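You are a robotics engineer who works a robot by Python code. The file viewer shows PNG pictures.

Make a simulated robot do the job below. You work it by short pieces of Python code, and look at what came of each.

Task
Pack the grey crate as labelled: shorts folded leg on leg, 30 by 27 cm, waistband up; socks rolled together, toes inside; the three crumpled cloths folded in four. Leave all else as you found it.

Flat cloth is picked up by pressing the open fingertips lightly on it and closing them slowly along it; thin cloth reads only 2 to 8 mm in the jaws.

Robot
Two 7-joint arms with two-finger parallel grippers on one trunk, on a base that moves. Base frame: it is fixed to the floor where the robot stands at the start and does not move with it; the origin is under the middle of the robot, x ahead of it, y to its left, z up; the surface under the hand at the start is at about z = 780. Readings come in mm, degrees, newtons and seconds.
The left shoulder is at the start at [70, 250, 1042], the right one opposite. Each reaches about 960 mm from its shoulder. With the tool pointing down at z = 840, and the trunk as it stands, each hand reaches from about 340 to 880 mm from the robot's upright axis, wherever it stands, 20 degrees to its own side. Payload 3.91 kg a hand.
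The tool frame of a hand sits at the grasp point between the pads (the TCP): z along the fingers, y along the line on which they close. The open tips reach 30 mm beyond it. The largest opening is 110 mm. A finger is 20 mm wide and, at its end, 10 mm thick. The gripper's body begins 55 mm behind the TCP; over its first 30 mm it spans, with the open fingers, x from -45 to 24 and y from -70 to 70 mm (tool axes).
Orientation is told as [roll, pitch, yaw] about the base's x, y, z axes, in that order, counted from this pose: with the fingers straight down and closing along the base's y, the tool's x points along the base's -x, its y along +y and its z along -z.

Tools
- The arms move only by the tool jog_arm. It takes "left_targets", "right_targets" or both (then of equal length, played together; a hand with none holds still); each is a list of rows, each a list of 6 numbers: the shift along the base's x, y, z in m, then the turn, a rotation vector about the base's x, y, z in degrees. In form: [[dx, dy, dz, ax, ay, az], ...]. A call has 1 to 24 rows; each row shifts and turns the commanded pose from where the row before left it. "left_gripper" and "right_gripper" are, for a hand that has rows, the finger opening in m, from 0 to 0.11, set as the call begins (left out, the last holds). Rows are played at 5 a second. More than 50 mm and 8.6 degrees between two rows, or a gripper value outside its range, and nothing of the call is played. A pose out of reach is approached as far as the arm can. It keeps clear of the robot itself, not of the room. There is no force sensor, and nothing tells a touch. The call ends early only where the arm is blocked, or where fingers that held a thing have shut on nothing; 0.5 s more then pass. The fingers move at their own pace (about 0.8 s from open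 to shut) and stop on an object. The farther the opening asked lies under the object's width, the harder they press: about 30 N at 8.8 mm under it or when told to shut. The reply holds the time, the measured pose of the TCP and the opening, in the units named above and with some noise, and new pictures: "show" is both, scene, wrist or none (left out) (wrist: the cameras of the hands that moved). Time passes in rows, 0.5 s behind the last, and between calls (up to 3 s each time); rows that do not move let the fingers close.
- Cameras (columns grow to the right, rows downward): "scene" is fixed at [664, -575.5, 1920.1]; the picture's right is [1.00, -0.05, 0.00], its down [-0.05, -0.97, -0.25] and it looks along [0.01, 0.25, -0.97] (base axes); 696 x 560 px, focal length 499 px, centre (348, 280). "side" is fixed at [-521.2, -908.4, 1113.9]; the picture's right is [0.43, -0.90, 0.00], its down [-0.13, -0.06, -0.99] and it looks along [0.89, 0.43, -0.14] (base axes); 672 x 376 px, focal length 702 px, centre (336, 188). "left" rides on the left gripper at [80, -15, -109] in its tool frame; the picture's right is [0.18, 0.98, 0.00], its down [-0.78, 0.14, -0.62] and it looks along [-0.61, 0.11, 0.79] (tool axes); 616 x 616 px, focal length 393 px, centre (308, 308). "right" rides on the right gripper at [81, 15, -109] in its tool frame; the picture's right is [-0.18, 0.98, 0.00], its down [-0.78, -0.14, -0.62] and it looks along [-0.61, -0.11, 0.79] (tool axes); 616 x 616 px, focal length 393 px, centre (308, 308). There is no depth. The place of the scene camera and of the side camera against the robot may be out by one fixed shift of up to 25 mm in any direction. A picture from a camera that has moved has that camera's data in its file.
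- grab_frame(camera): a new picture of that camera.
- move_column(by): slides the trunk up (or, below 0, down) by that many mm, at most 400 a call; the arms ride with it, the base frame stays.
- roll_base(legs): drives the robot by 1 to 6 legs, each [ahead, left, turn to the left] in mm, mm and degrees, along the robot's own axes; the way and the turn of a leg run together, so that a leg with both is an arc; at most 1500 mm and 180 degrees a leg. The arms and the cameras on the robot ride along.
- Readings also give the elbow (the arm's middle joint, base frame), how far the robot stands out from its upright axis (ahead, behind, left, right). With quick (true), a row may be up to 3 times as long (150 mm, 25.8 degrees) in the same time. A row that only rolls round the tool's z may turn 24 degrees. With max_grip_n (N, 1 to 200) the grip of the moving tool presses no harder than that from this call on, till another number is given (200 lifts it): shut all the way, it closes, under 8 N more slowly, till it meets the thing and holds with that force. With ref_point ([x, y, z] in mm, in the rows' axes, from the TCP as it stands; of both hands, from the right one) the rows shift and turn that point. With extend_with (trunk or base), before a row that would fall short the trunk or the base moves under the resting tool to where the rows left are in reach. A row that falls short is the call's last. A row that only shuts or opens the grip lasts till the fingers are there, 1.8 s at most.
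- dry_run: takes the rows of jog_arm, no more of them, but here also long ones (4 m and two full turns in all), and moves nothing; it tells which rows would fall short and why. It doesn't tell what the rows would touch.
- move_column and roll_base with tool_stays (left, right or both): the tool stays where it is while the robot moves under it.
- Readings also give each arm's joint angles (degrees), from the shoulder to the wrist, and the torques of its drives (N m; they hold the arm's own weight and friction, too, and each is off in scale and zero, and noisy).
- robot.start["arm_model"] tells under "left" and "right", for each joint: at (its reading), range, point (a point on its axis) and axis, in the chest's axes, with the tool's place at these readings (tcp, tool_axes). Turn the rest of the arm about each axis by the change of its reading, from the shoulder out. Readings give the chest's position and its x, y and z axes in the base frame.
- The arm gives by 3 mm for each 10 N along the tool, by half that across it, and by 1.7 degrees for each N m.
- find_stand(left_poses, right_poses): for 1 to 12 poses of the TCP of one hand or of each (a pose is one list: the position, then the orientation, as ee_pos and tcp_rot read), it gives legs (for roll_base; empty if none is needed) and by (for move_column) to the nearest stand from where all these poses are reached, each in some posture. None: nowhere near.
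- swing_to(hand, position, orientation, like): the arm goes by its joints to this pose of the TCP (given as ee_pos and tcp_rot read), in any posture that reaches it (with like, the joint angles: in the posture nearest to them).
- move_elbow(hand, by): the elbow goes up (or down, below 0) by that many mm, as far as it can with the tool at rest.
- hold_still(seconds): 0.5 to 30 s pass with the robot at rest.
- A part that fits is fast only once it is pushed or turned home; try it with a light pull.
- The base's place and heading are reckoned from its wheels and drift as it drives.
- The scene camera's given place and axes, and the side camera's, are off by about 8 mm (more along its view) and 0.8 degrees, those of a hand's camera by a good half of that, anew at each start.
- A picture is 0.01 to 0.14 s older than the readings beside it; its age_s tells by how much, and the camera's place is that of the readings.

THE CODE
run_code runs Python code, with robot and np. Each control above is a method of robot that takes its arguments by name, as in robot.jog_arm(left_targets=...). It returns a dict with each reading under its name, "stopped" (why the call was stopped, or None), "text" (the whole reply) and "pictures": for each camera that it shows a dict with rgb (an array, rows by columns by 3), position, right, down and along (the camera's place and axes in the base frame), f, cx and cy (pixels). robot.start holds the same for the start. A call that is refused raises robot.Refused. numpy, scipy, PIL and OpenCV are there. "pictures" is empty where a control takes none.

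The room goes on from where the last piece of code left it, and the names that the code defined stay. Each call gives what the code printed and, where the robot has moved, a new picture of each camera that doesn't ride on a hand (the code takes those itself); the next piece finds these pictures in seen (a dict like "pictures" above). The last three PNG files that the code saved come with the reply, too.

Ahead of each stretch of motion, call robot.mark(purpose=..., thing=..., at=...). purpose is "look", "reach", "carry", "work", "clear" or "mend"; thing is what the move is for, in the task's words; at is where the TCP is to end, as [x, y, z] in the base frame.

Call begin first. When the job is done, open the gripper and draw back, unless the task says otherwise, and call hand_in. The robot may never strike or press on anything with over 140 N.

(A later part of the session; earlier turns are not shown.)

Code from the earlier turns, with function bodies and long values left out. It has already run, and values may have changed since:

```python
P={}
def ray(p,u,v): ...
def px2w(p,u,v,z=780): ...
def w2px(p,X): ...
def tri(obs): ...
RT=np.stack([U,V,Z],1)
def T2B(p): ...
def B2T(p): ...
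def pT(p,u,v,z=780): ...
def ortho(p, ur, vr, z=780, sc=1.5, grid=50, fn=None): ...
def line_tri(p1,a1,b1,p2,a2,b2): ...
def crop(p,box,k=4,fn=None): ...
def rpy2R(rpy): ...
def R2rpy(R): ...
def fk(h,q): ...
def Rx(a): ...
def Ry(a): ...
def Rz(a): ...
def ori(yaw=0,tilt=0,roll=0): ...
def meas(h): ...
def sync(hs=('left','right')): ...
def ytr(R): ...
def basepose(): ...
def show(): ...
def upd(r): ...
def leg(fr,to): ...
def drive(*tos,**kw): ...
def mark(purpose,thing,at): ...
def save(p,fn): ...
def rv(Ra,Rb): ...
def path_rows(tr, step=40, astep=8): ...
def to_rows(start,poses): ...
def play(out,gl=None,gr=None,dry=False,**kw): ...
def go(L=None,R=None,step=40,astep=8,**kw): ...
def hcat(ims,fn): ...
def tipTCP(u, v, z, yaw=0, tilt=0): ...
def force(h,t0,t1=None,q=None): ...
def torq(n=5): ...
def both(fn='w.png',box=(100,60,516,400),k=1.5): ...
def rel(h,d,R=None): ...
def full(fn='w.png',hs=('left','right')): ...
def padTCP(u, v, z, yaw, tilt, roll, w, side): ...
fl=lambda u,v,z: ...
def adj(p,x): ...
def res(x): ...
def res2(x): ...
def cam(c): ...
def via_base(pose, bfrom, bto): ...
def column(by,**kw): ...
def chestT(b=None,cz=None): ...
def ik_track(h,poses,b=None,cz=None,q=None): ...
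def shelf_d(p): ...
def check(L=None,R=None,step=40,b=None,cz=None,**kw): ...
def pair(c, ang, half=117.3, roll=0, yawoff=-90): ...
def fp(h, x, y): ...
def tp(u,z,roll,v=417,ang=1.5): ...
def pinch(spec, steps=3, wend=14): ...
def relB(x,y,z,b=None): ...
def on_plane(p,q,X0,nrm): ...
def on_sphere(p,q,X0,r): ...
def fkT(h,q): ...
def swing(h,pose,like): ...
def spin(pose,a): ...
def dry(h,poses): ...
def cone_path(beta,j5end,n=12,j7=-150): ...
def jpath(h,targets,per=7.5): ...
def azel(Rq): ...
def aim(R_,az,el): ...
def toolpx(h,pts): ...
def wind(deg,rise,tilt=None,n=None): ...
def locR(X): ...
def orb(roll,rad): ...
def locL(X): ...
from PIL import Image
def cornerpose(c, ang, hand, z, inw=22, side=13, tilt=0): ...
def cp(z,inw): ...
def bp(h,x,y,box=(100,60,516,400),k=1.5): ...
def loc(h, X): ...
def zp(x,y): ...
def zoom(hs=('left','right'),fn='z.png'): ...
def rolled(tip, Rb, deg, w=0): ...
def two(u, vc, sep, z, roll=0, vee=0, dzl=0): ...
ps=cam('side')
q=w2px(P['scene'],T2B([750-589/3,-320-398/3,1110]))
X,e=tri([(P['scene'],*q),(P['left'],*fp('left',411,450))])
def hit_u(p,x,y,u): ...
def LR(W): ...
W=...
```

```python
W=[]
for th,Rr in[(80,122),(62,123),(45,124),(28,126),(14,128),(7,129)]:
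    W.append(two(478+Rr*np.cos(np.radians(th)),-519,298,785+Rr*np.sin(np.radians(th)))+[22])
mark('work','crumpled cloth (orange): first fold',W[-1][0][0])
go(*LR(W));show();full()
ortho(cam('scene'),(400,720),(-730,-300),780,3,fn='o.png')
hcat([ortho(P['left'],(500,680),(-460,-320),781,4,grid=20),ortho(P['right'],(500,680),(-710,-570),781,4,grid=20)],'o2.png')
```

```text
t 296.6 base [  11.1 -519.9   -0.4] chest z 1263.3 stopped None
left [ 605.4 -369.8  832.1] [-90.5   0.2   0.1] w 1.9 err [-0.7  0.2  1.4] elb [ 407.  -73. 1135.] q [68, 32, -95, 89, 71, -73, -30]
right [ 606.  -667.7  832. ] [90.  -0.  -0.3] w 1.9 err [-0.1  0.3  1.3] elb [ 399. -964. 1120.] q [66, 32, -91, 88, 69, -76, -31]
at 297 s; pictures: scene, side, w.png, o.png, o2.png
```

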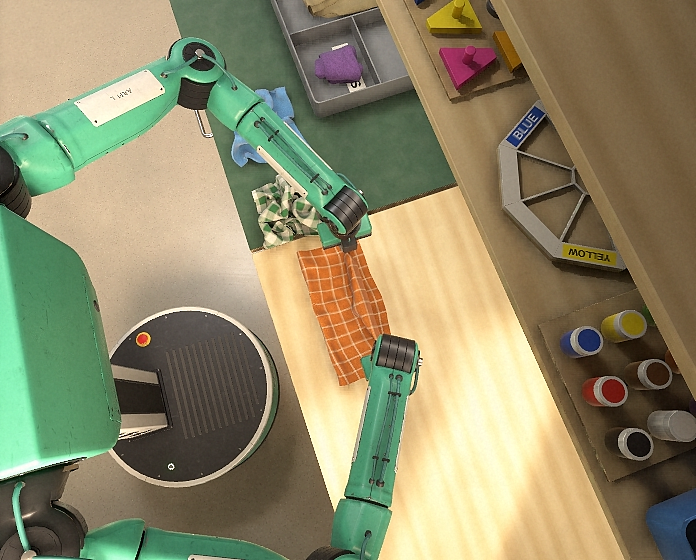

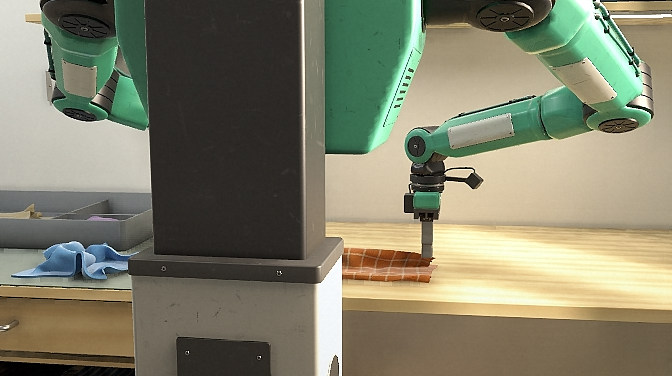

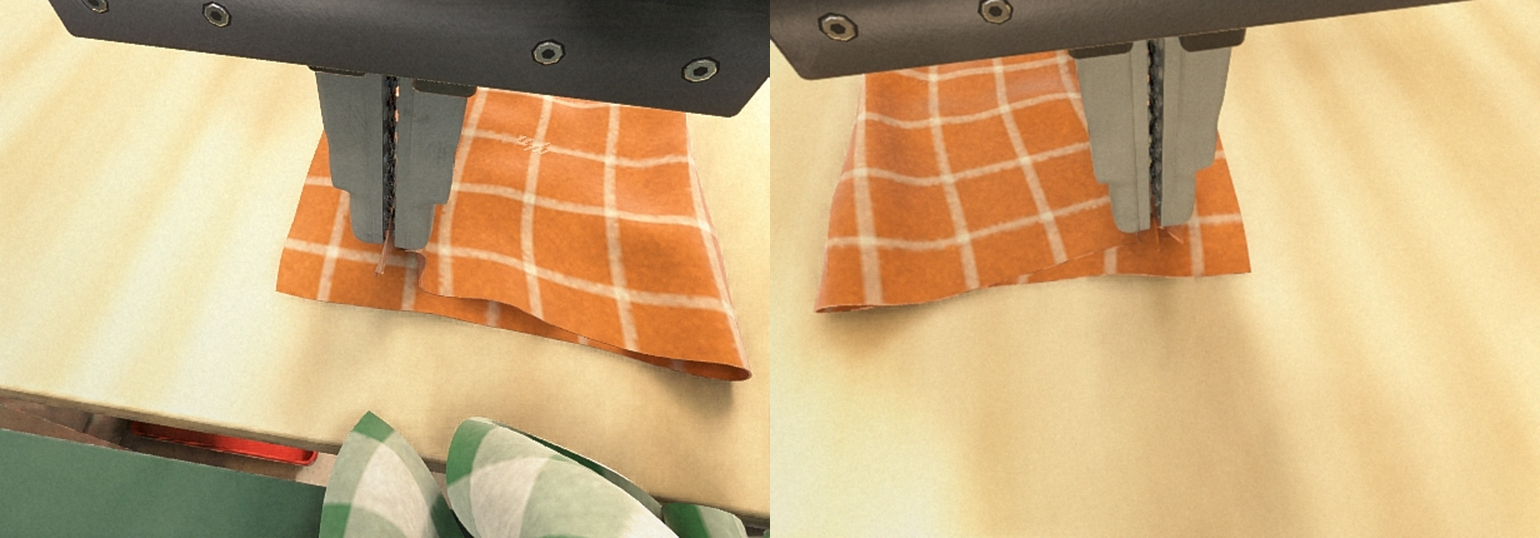

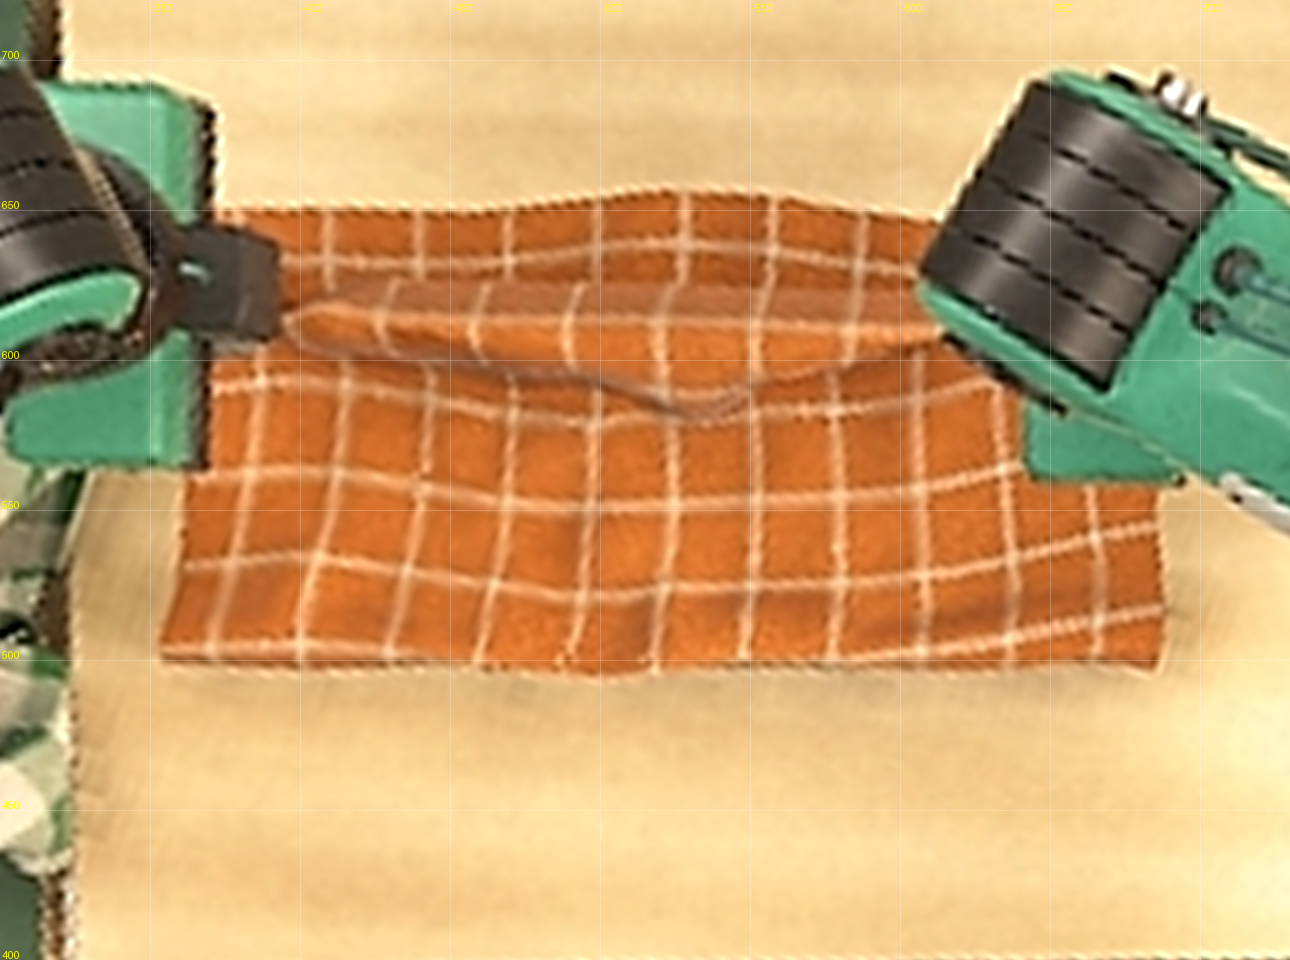

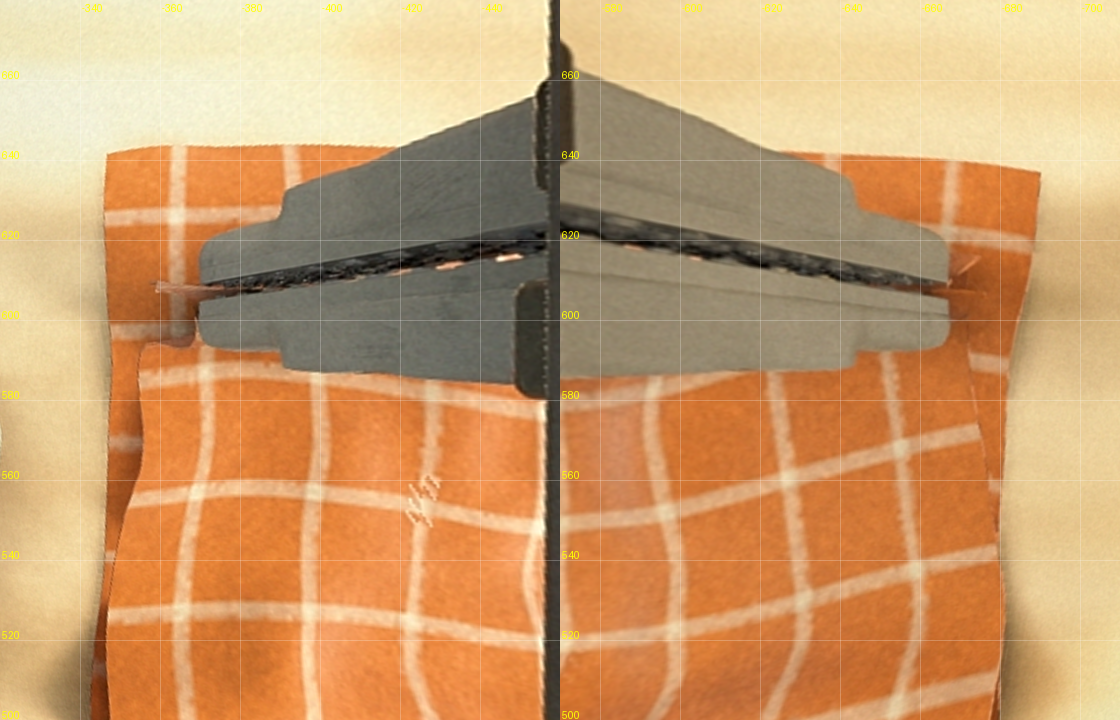

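```python
def two2(ul,ur,vl,vr,zl,zr=None,roll=0,step=22):
    zr=zl if zr is None else zr
    return [two(ul,vl,0,zl,roll)[0],two(ur,vr,0,zr,roll)[1],step]
W=[two2(560,558,-370,-668,862,864,step=25),two2(495,490,-370,-668,922,922,step=25),two2(455,452,-370,-668,897,888,step=20),
   two2(482,478,-369,-668,896,886),two2(530,521,-368,-669,845,840),two2(580,566,-367,-670,798,797),two2(595,580,-366,-670,790,790,step=10)]
mark('mend','crumpled cloth (orange): first fold',W[-1][0][0])
go(*LR(W));show();full()
ortho(cam('scene'),(400,720),(-730,-300),780,3,fn='o.png')
hcat([ortho(P['left'],(460,680),(-460,-320),781,4,grid=20),ortho(P['right'],(460,680),(-710,-570),781,4,grid=20)],'o2.png')
```

```text
t 301.6 base [  11.1 -519.9   -0.4] chest z 1262.2 stopped None
left [ 594.1 -366.8  820. ] [-90.6   0.3   0. ] w 1.9 err [-0.9 -0.8  0. ] elb [ 403.  -68. 1132.] q [68, 33, -96, 90, 71, -72, -30]
right [ 580.3 -668.7  821. ] [90.  -0.  -0.2] w 1.9 err [0.3 1.3 1. ] elb [ 390. -974. 1113.] q [64, 33, -92, 92, 67, -75, -28]
at 302 s; pictures: scene, side, w.png, o.png, o2.png
```

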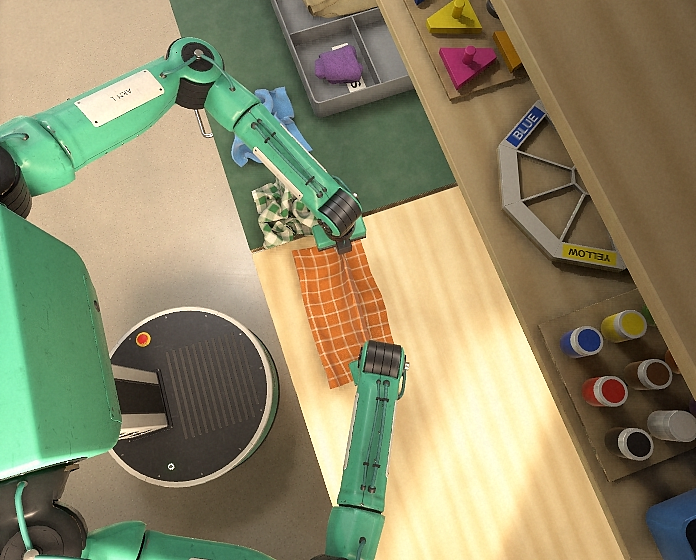

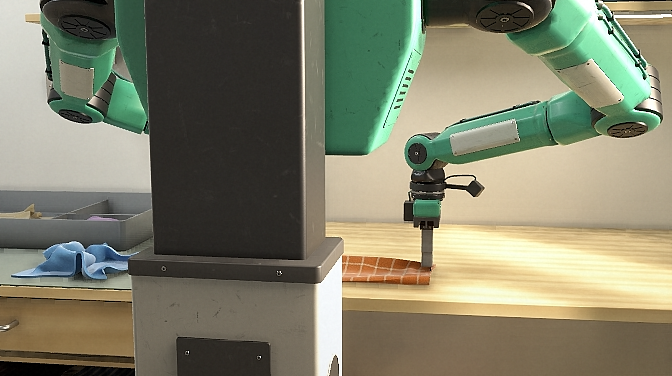

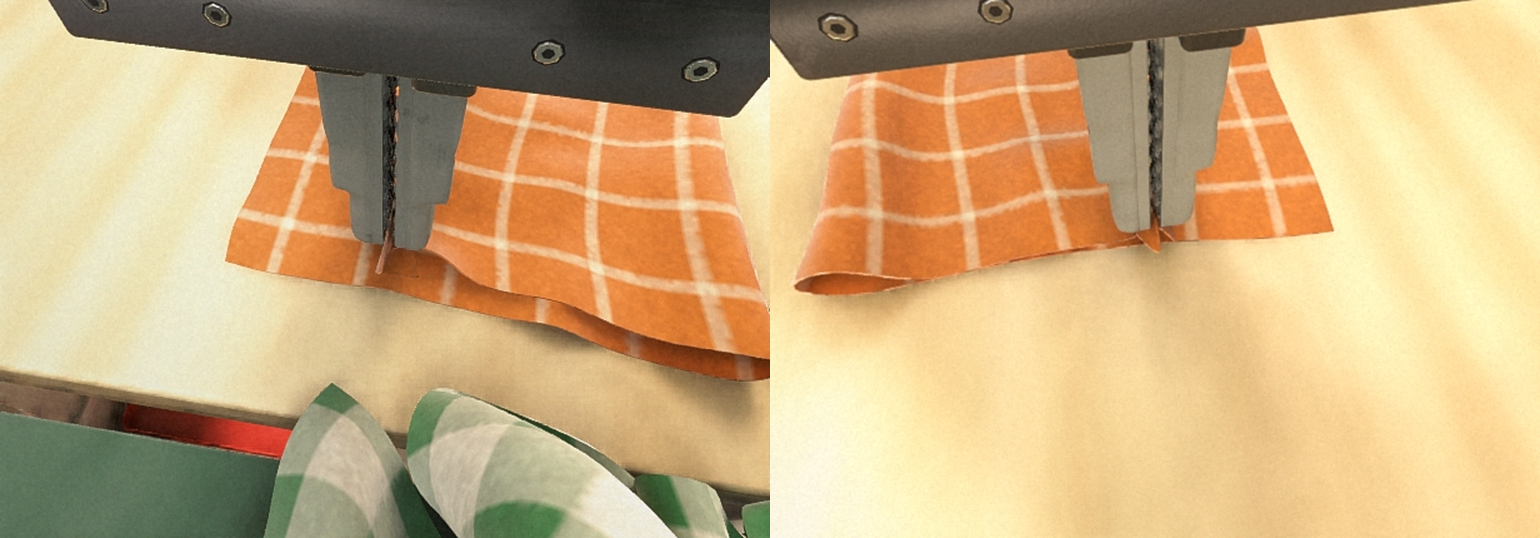

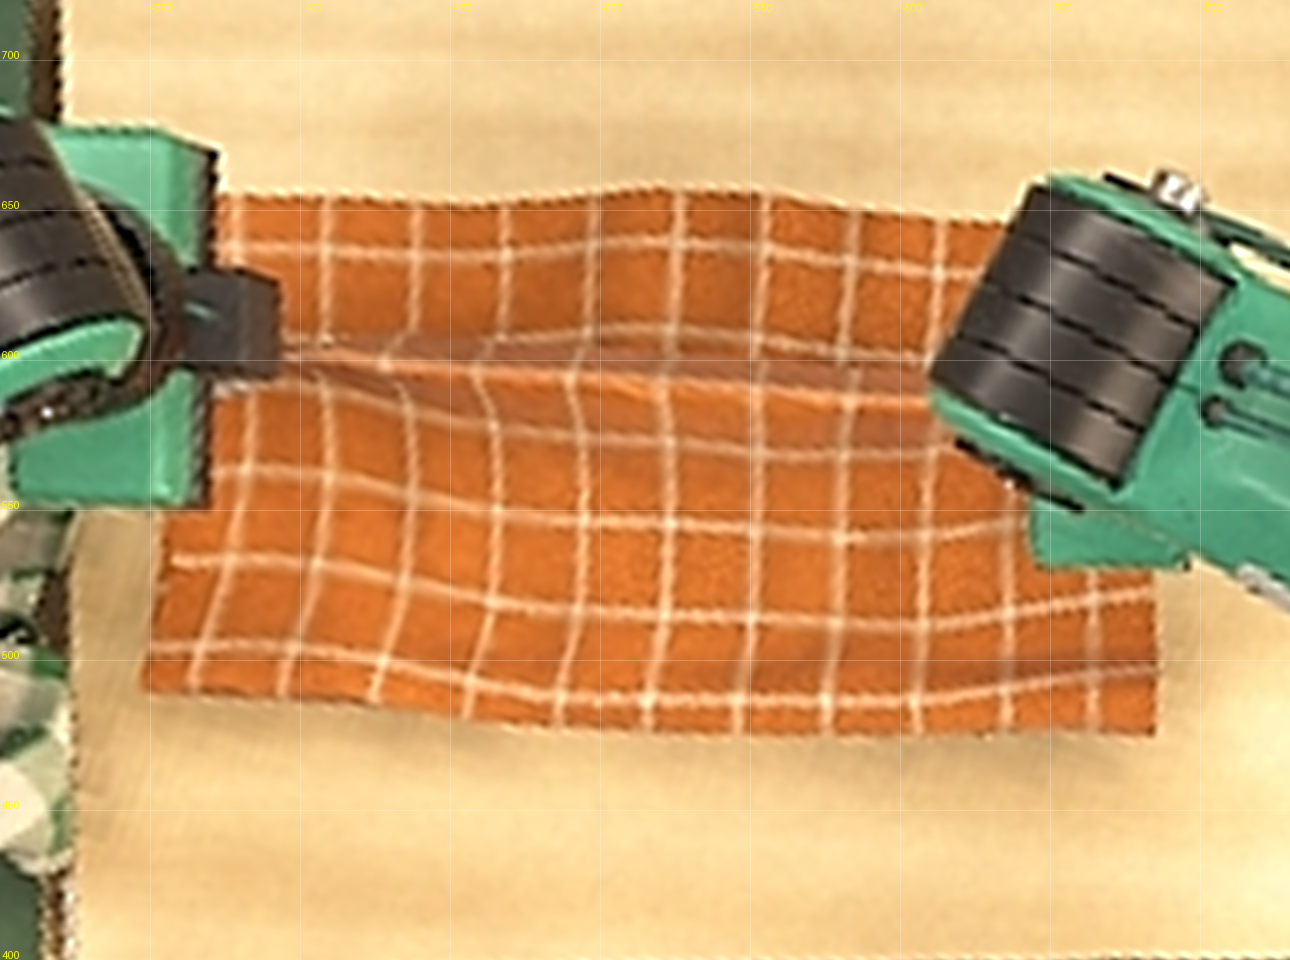

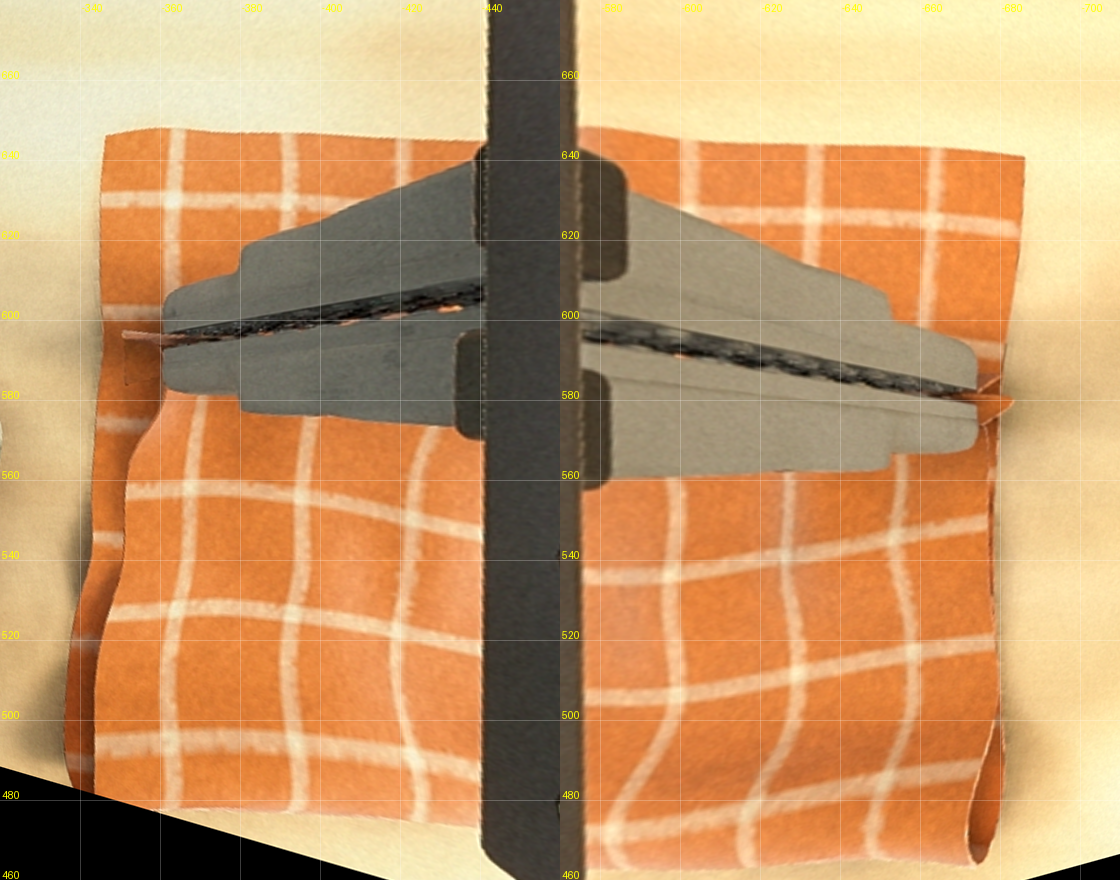

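```python
W=[two2(607,594,-365,-670,791,791,step=6)]
mark('work','crumpled cloth (orange): first fold',W[-1][0][0])
go(*LR(W))
W=[two2(612,599,-365,-670,791,791,step=3)]
go(*LR(W),gl=36,gr=36);show();full()
ortho(cam('scene'),(400,720),(-730,-300),780,3,fn='o.png')
hcat([ortho(P['left'],(460,680),(-460,-320),781,4,grid=20),ortho(P['right'],(460,680),(-710,-570),781,4,grid=20)],'o2.png')
```

```text
t 303.4 base [  11.1 -519.9   -0.4] chest z 1263.2 stopped None
left [ 611.2 -364.5  821.7] [-90.1   0.3   0. ] w 36.0 err [-0.8  0.5  0.7] elb [ 408.  -75. 1133.] q [68, 32, -96, 87, 72, -72, -32]
right [ 599.9 -670.4  822.2] [90.  -0.  -0.2] w 35.8 err [ 0.9 -0.4  1.2] elb [ 397. -966. 1118.] q [66, 32, -92, 88, 69, -75, -31]
at 303 s; pictures: scene, side, w.png, o.png, o2.png
```

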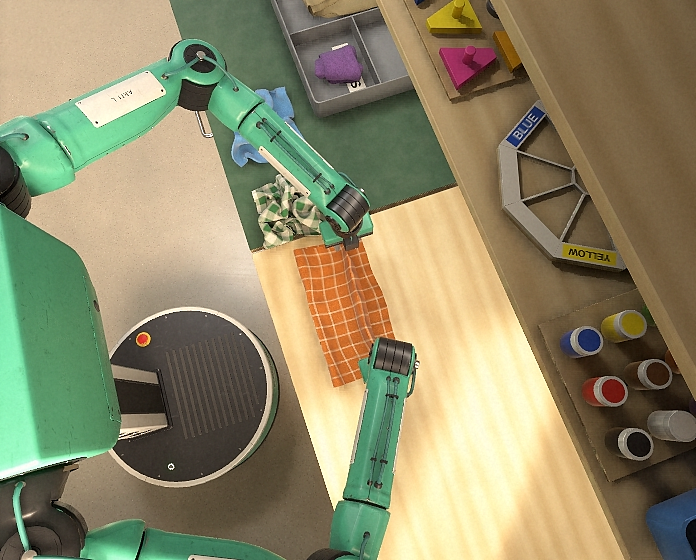

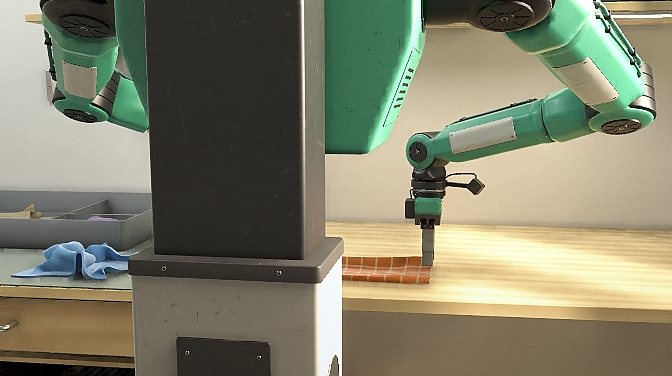

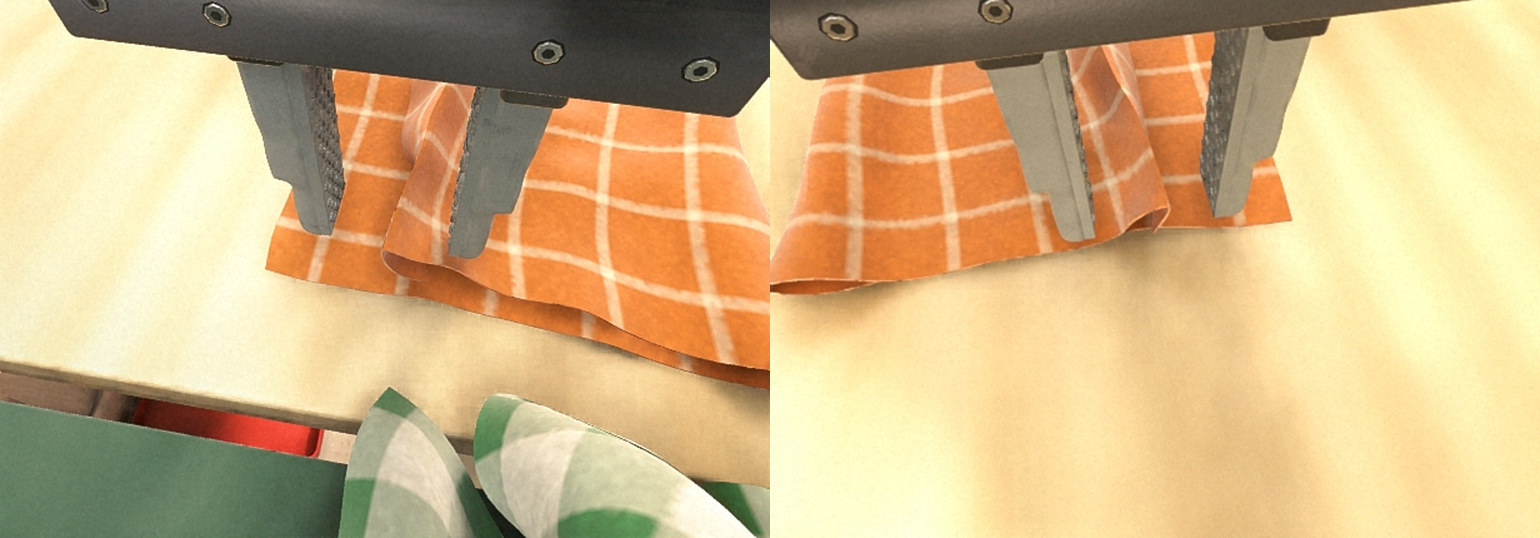

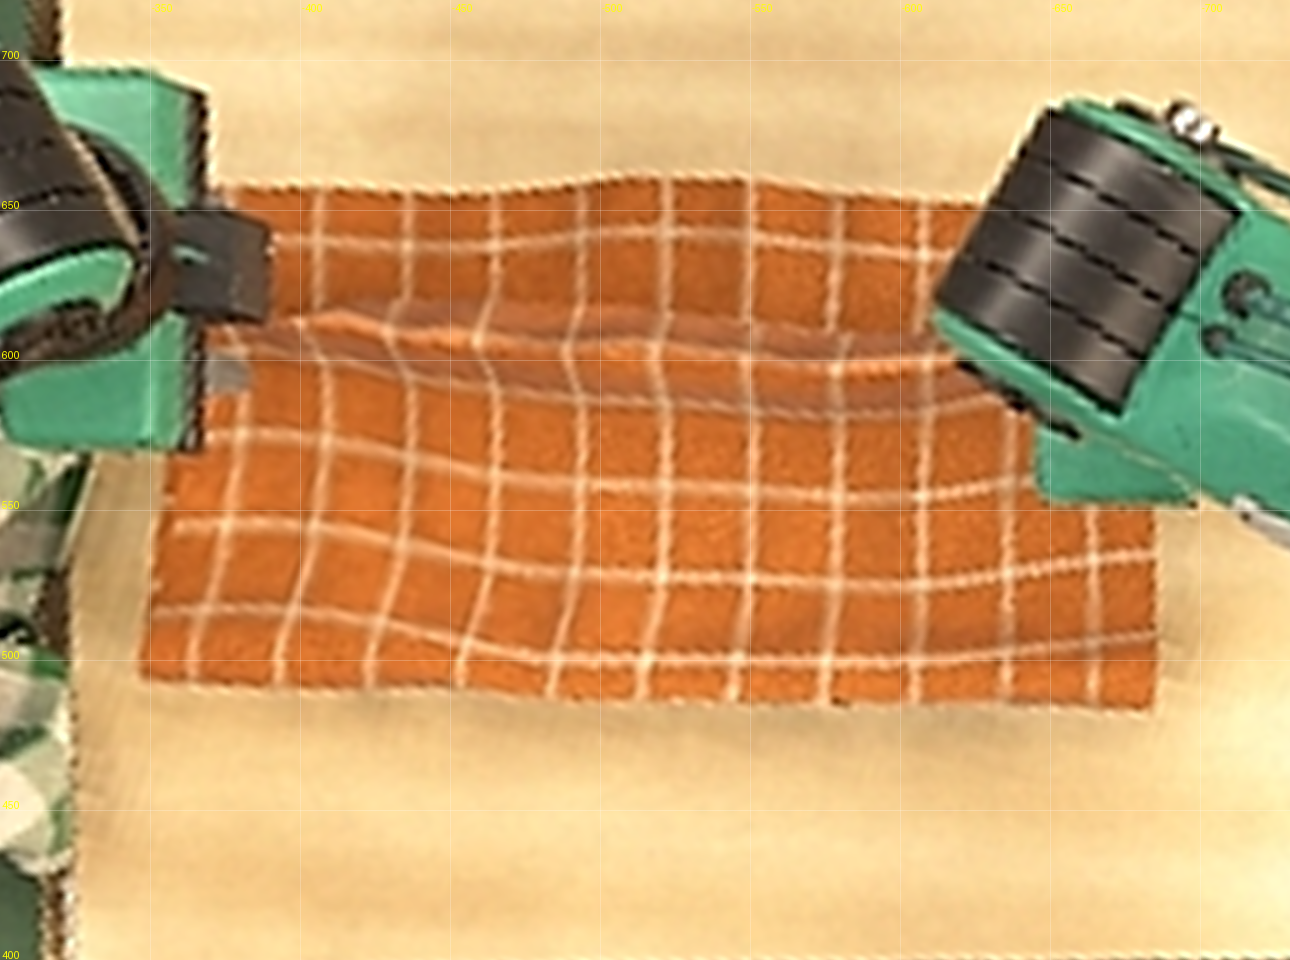

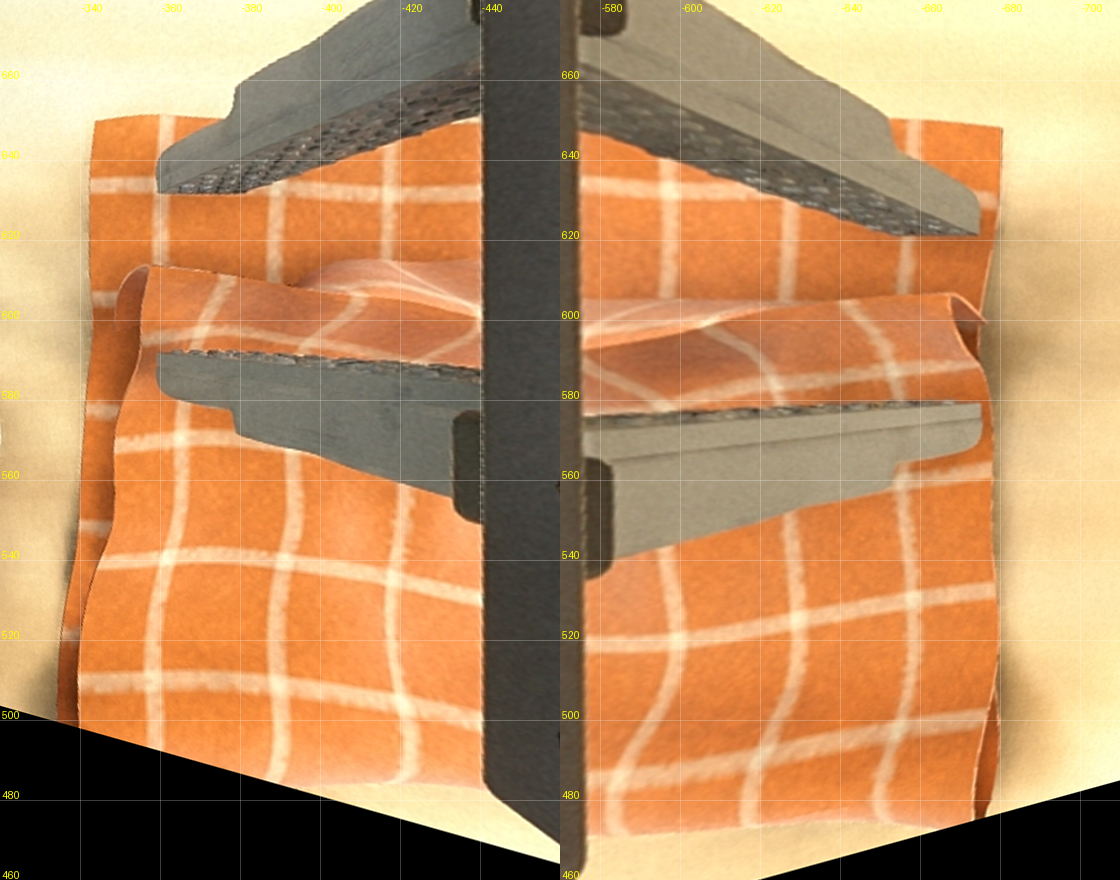

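```python
W=[two2(609,601,-364,-669,789,789,step=5)]
mark('mend','crumpled cloth (orange): curled hem',W[-1][0][0])
go(*LR(W),gl=14,gr=14);go(*LR(W),gl=0,gr=0);show();zoom(fn='z0.png')
W=[two2(603,595,-364,-669,801,801,roll=28,step=8)]
go(*LR(W));show();zoom()
ortho(cam('scene'),(400,720),(-730,-300),780,3,fn='o.png')
```

```text
t 306.1 base [  11.1 -519.9   -0.4] chest z 1263.2 stopped None
left [ 608.5 -363.6  819.4] [-90.1   0.3  -0.1] w 1.9 err [-0.5  0.4  0.4] elb [ 406.  -73. 1132.] q [68, 32, -96, 87, 72, -72, -32]
right [ 601.5 -668.2  820.6] [90.1 -0.1 -0.2] w 2.2 err [0.5 0.8 1.6] elb [ 398. -963. 1117.] q [65, 32, -92, 88, 69, -75, -31]
t 308.0 base [  11.1 -519.9   -0.4] chest z 1263.3 stopped None
left [ 587.8 -364.2  828.1] [-90.3  -0.1  28.2] w 1.9 err [-1.1 -0.2  0.6] elb [ 374.  -36. 1120.] q [64, 39, -99, 105, 33, -66, -7]
right [ 580.8 -668.5  829.5] [ 90.   -0.1 -28. ] w 2.2 err [-0.2  0.5  2. ] elb [  365. -1002.  1104.] q [61, 38, -95, 106, 32, -69, -8]
at 308 s; pictures: scene, side, z0.png, z.png, o.png
```

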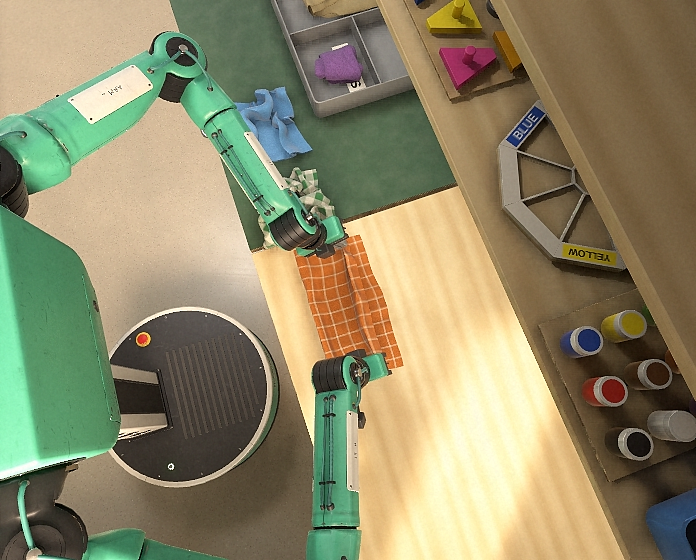

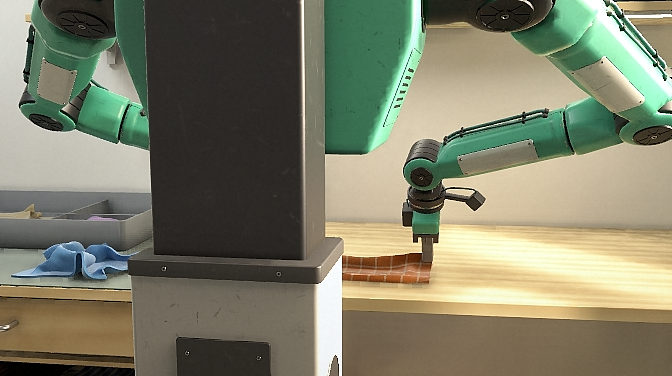

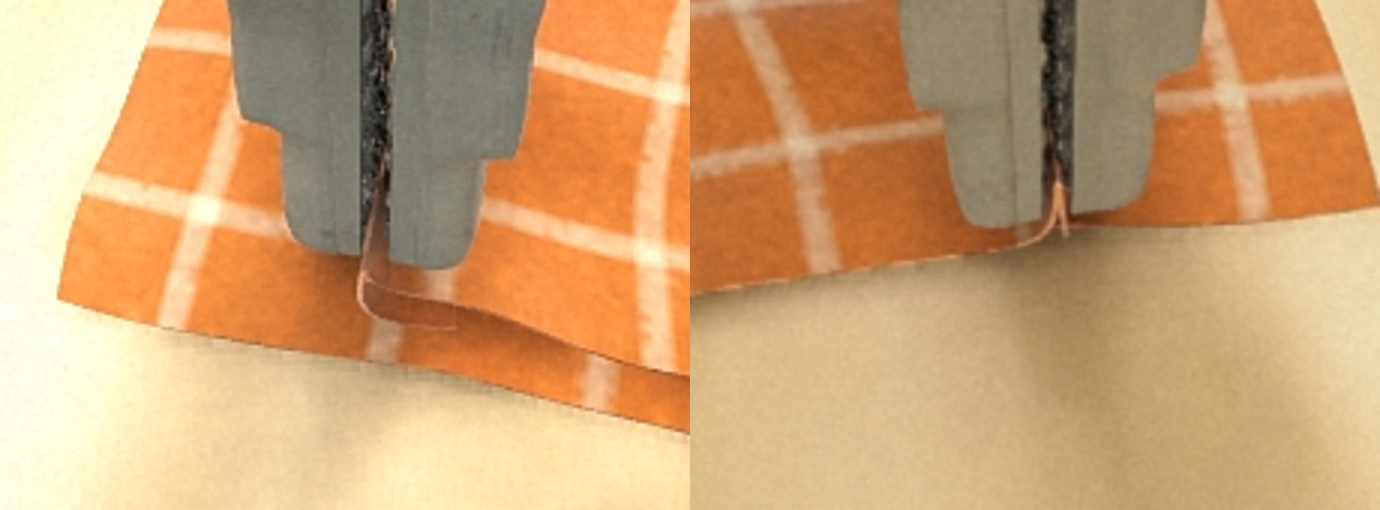

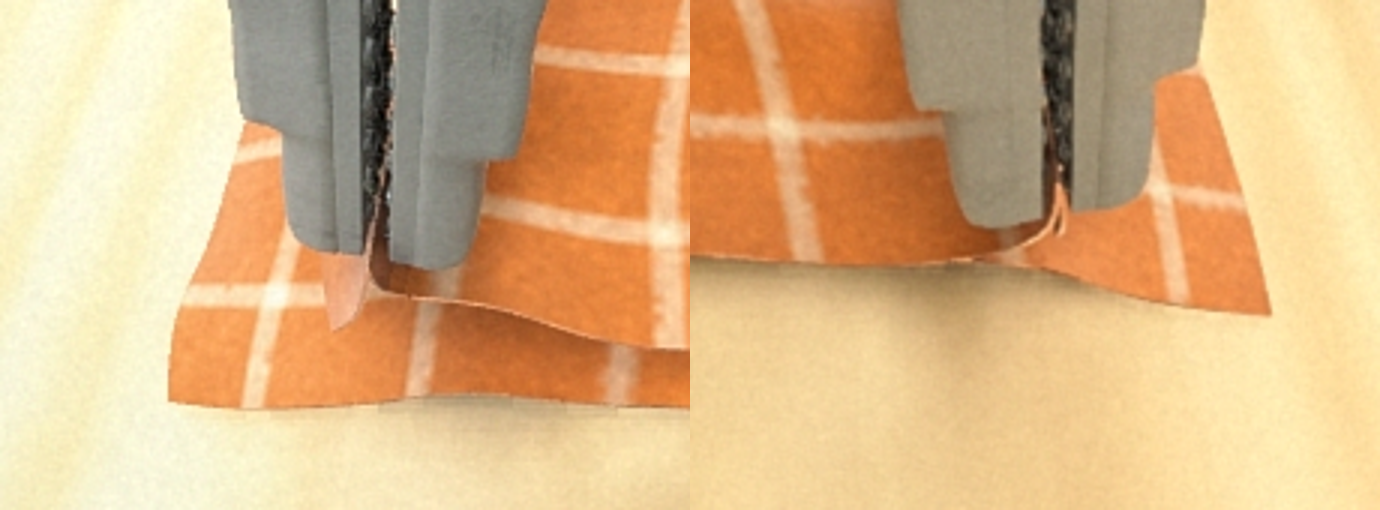

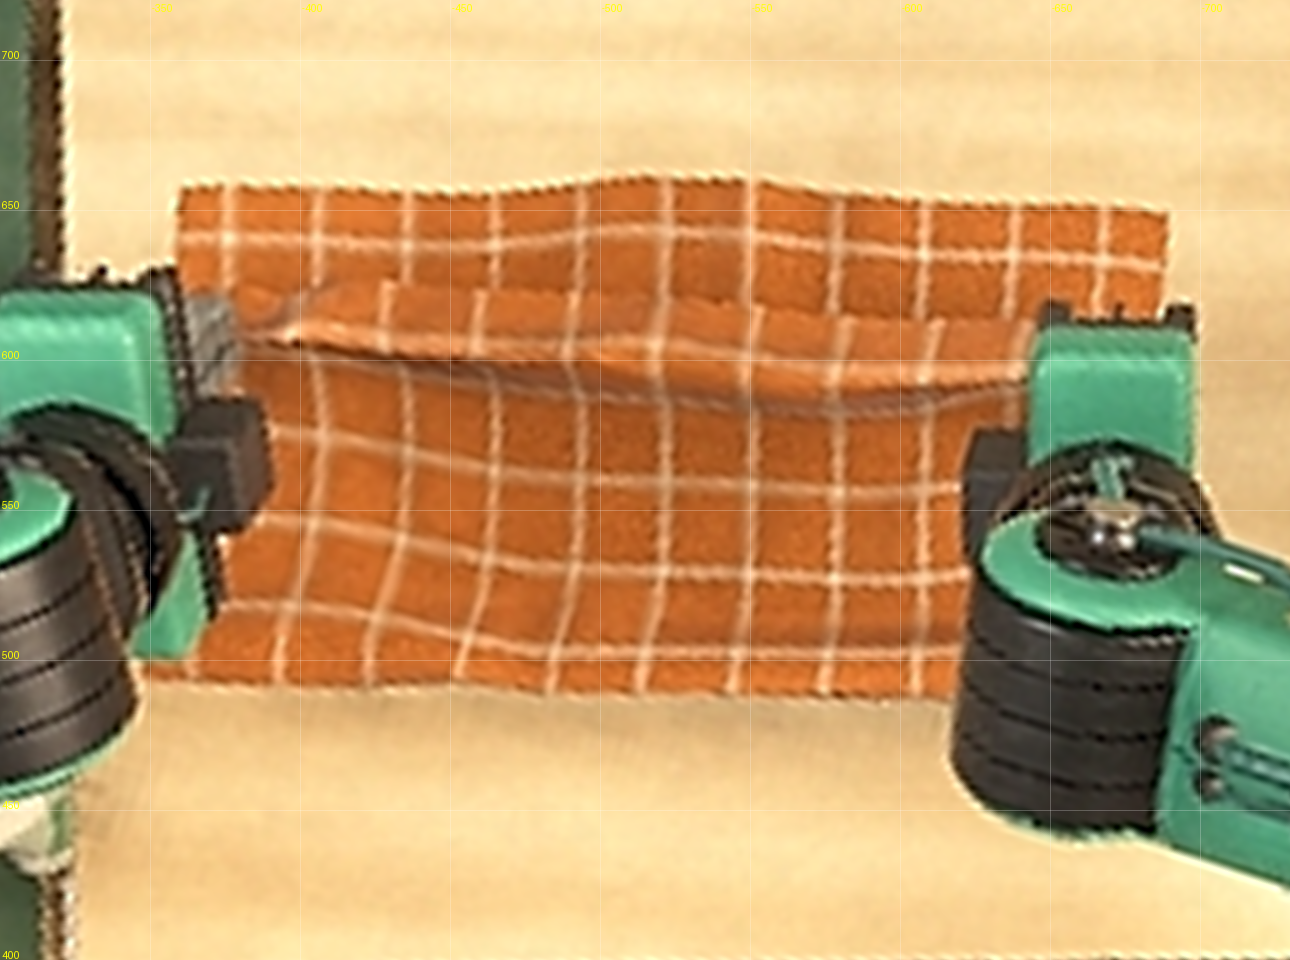

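```python
W=[two2(601,593,-364,-669,789,788,roll=28,step=6),two2(604,598,-363,-669,784.5,783.5,roll=12,step=6),two2(614,612,-362,-669,784,783,roll=0,step=6)]
mark('work','crumpled cloth (orange): first fold',W[-1][0][0])
go(*LR(W));zoom(fn='z0.png')
W=[two2(624,622,-362,-669,784,783,step=5)]
go(*LR(W),gl=30,gr=30);show();full()
ortho(cam('scene'),(400,720),(-730,-300),780,3,fn='o.png')
```

```text
t 312.1 base [  11.1 -519.9   -0.4] chest z 1261.6 stopped None
left [ 622.6 -361.9  814.7] [-90.1   0.1   0.1] w 30.1 err [-1.4  0.1  0.7] elb [ 412.  -81. 1134.] q [69, 31, -97, 84, 73, -71, -33]
right [ 622.2 -668.6  813.9] [89.9 -0.  -0.3] w 30.2 err [0.2 0.4 0.9] elb [ 407. -952. 1118.] q [66, 30, -93, 83, 70, -73, -33]
at 312 s; pictures: scene, side, z0.png, w.png, o.png
```

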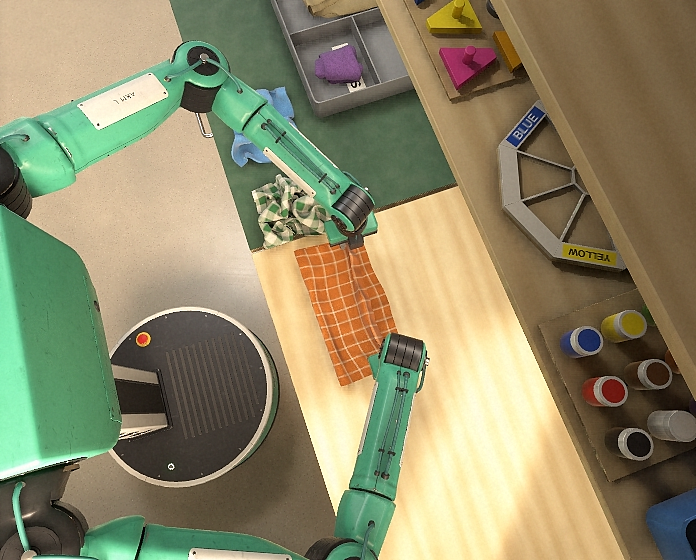

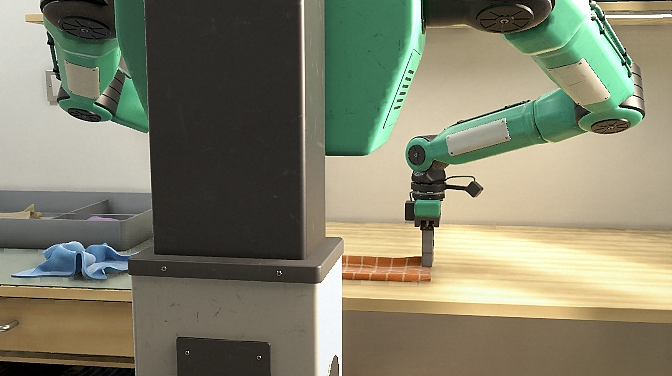

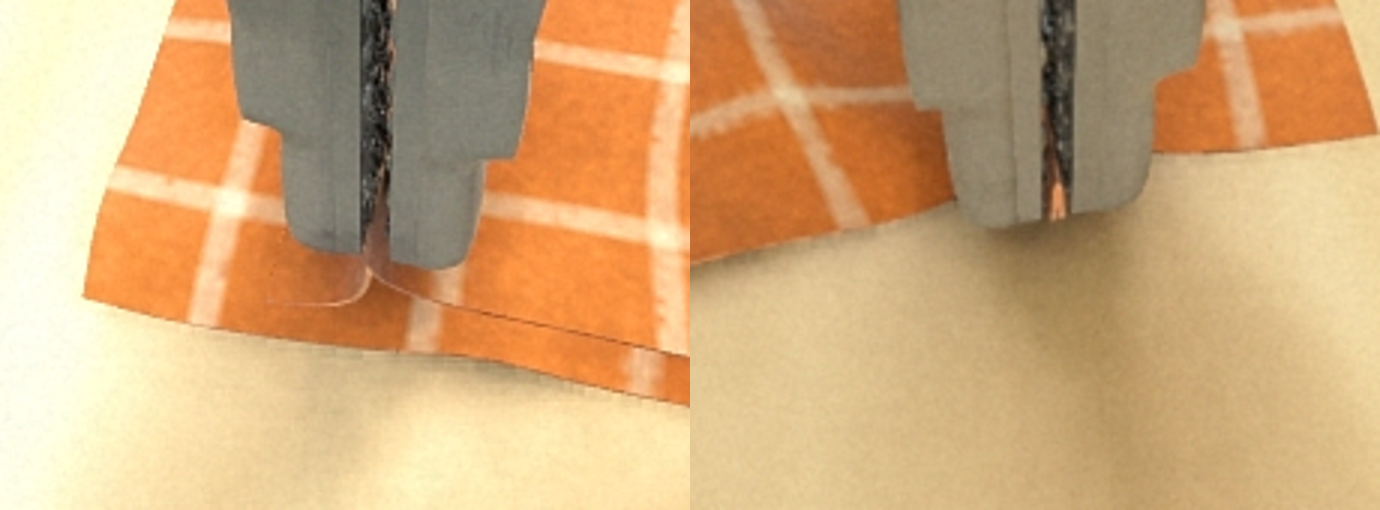

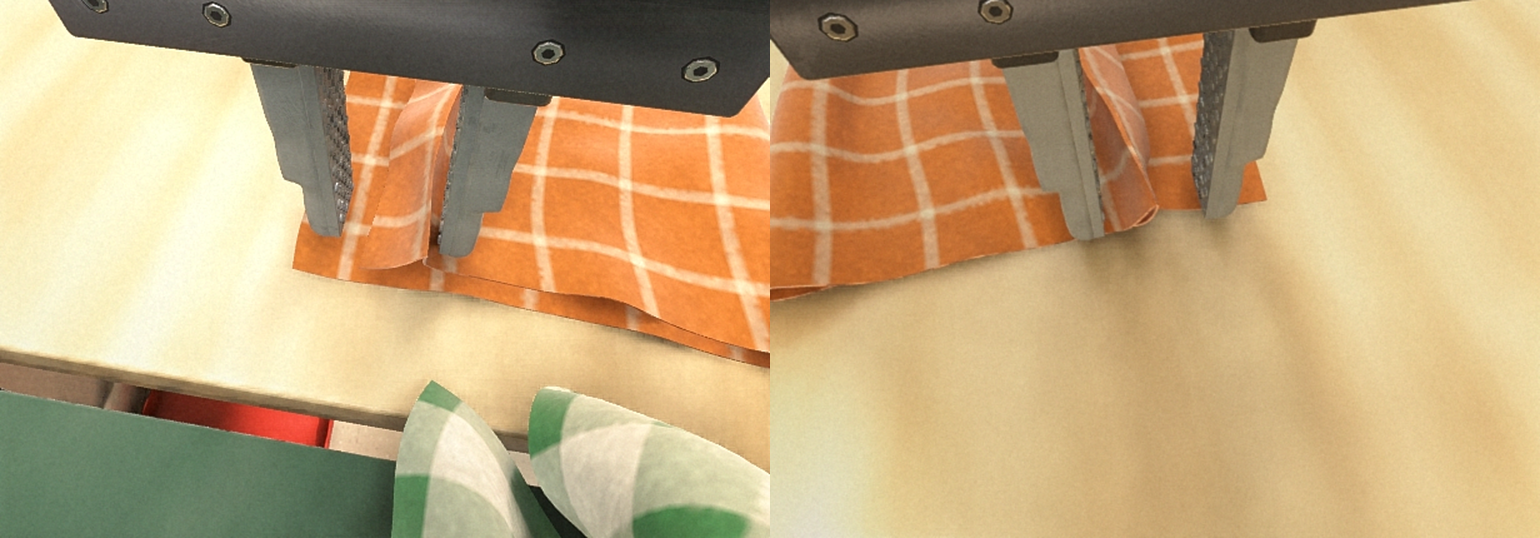

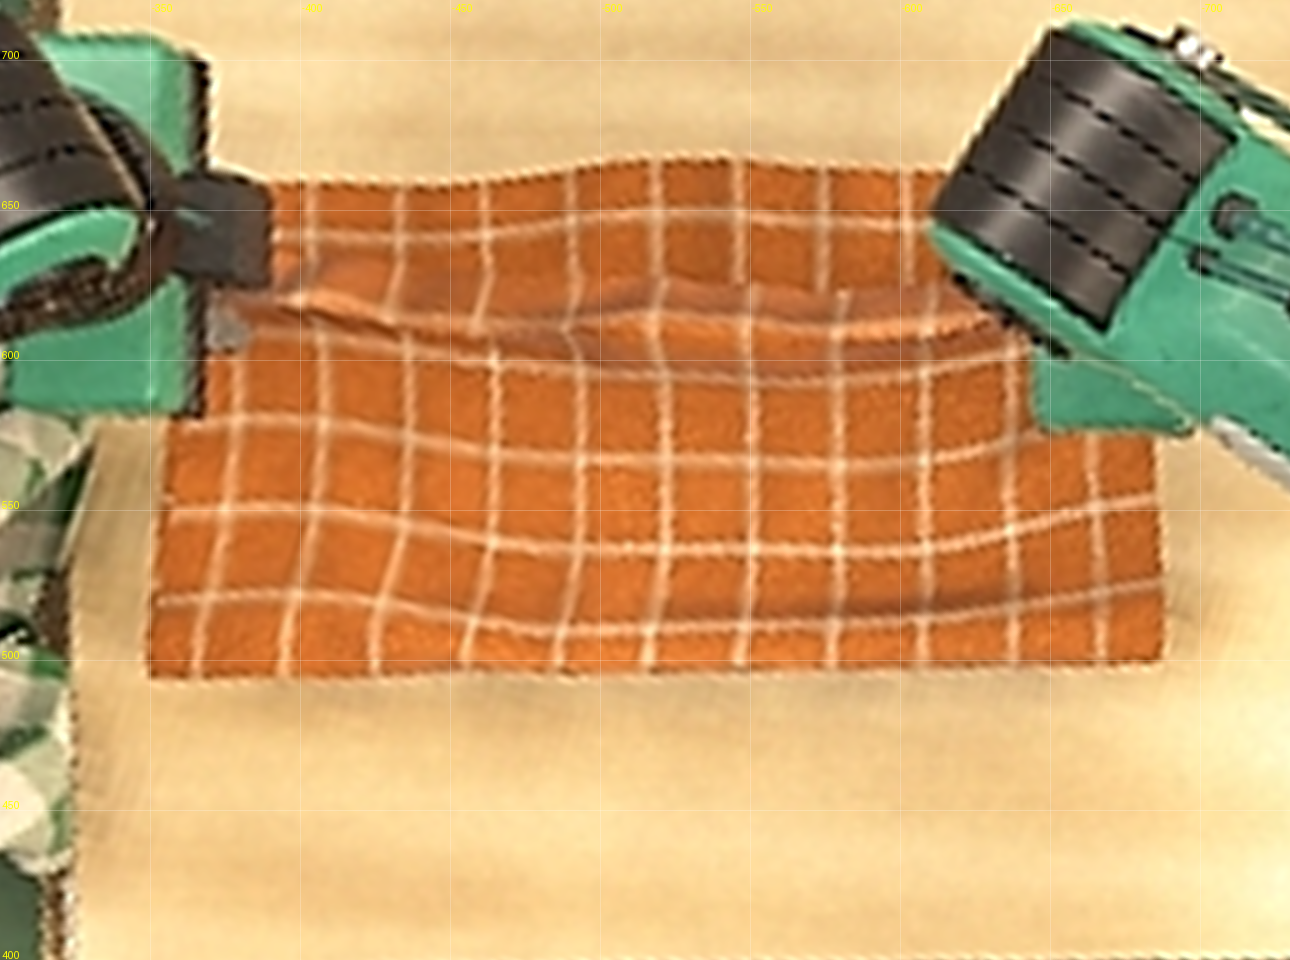

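```python
W=[two2(616,619,-362,-660,786,785,step=6)]
mark('mend','crumpled cloth (orange): curled hem',W[-1][0][0])
go(*LR(W));go(*LR(W),gl=14,gr=14);go(*LR(W),gl=0,gr=0);show();zoom(fn='z0.png')
W=[two2(570,570,-366,-662,850,850,step=20),two2(510,510,-371,-665,935,935,step=30),two2(470,470,-375,-669,1040,1040,step=35),two2(455,455,-375,-669,1112,1112,step=30)]
check(*LR(W))
```

```text
t 315.8 base [  11.1 -519.9   -0.4] chest z 1261.6 stopped None
left [ 615.1 -361.5  816.5] [-90.1   0.1   0. ] w 1.9 err [-0.9  0.5  0.5] elb [ 409.  -76. 1134.] q [69, 32, -97, 86, 73, -71, -32]
right [ 619.7 -659.5  816. ] [89.8 -0.1 -0.2] w 2.6 err [0.7 0.5 1. ] elb [ 408. -947. 1117.] q [66, 29, -93, 83, 70, -74, -32]
left n 16 ikerr 0 shelf: elb 352 wr 251 cam 283 | elb vmin -73 zmin 1139 cam zmin 938 end [ 389.  -13. 1284.] | lim [ 77.  56.  50.  19.  66.  18. 141.] q [ 93.  43. -82. 125.  98. -97.  -7.]
right n 16 ikerr 0 shelf: elb 355 wr 251 cam 283 | elb vmin -1028 zmin 1121 cam zmin 937 end [  387. -1027.  1264.] | lim [ 81.  53.  54.  20.  67.  15. 140.] q [  89.   42.  -78.  124.   97. -100.   -8.]
dry 16 every row is in reach
at 316 s; pictures: scene, side, z0.png
```

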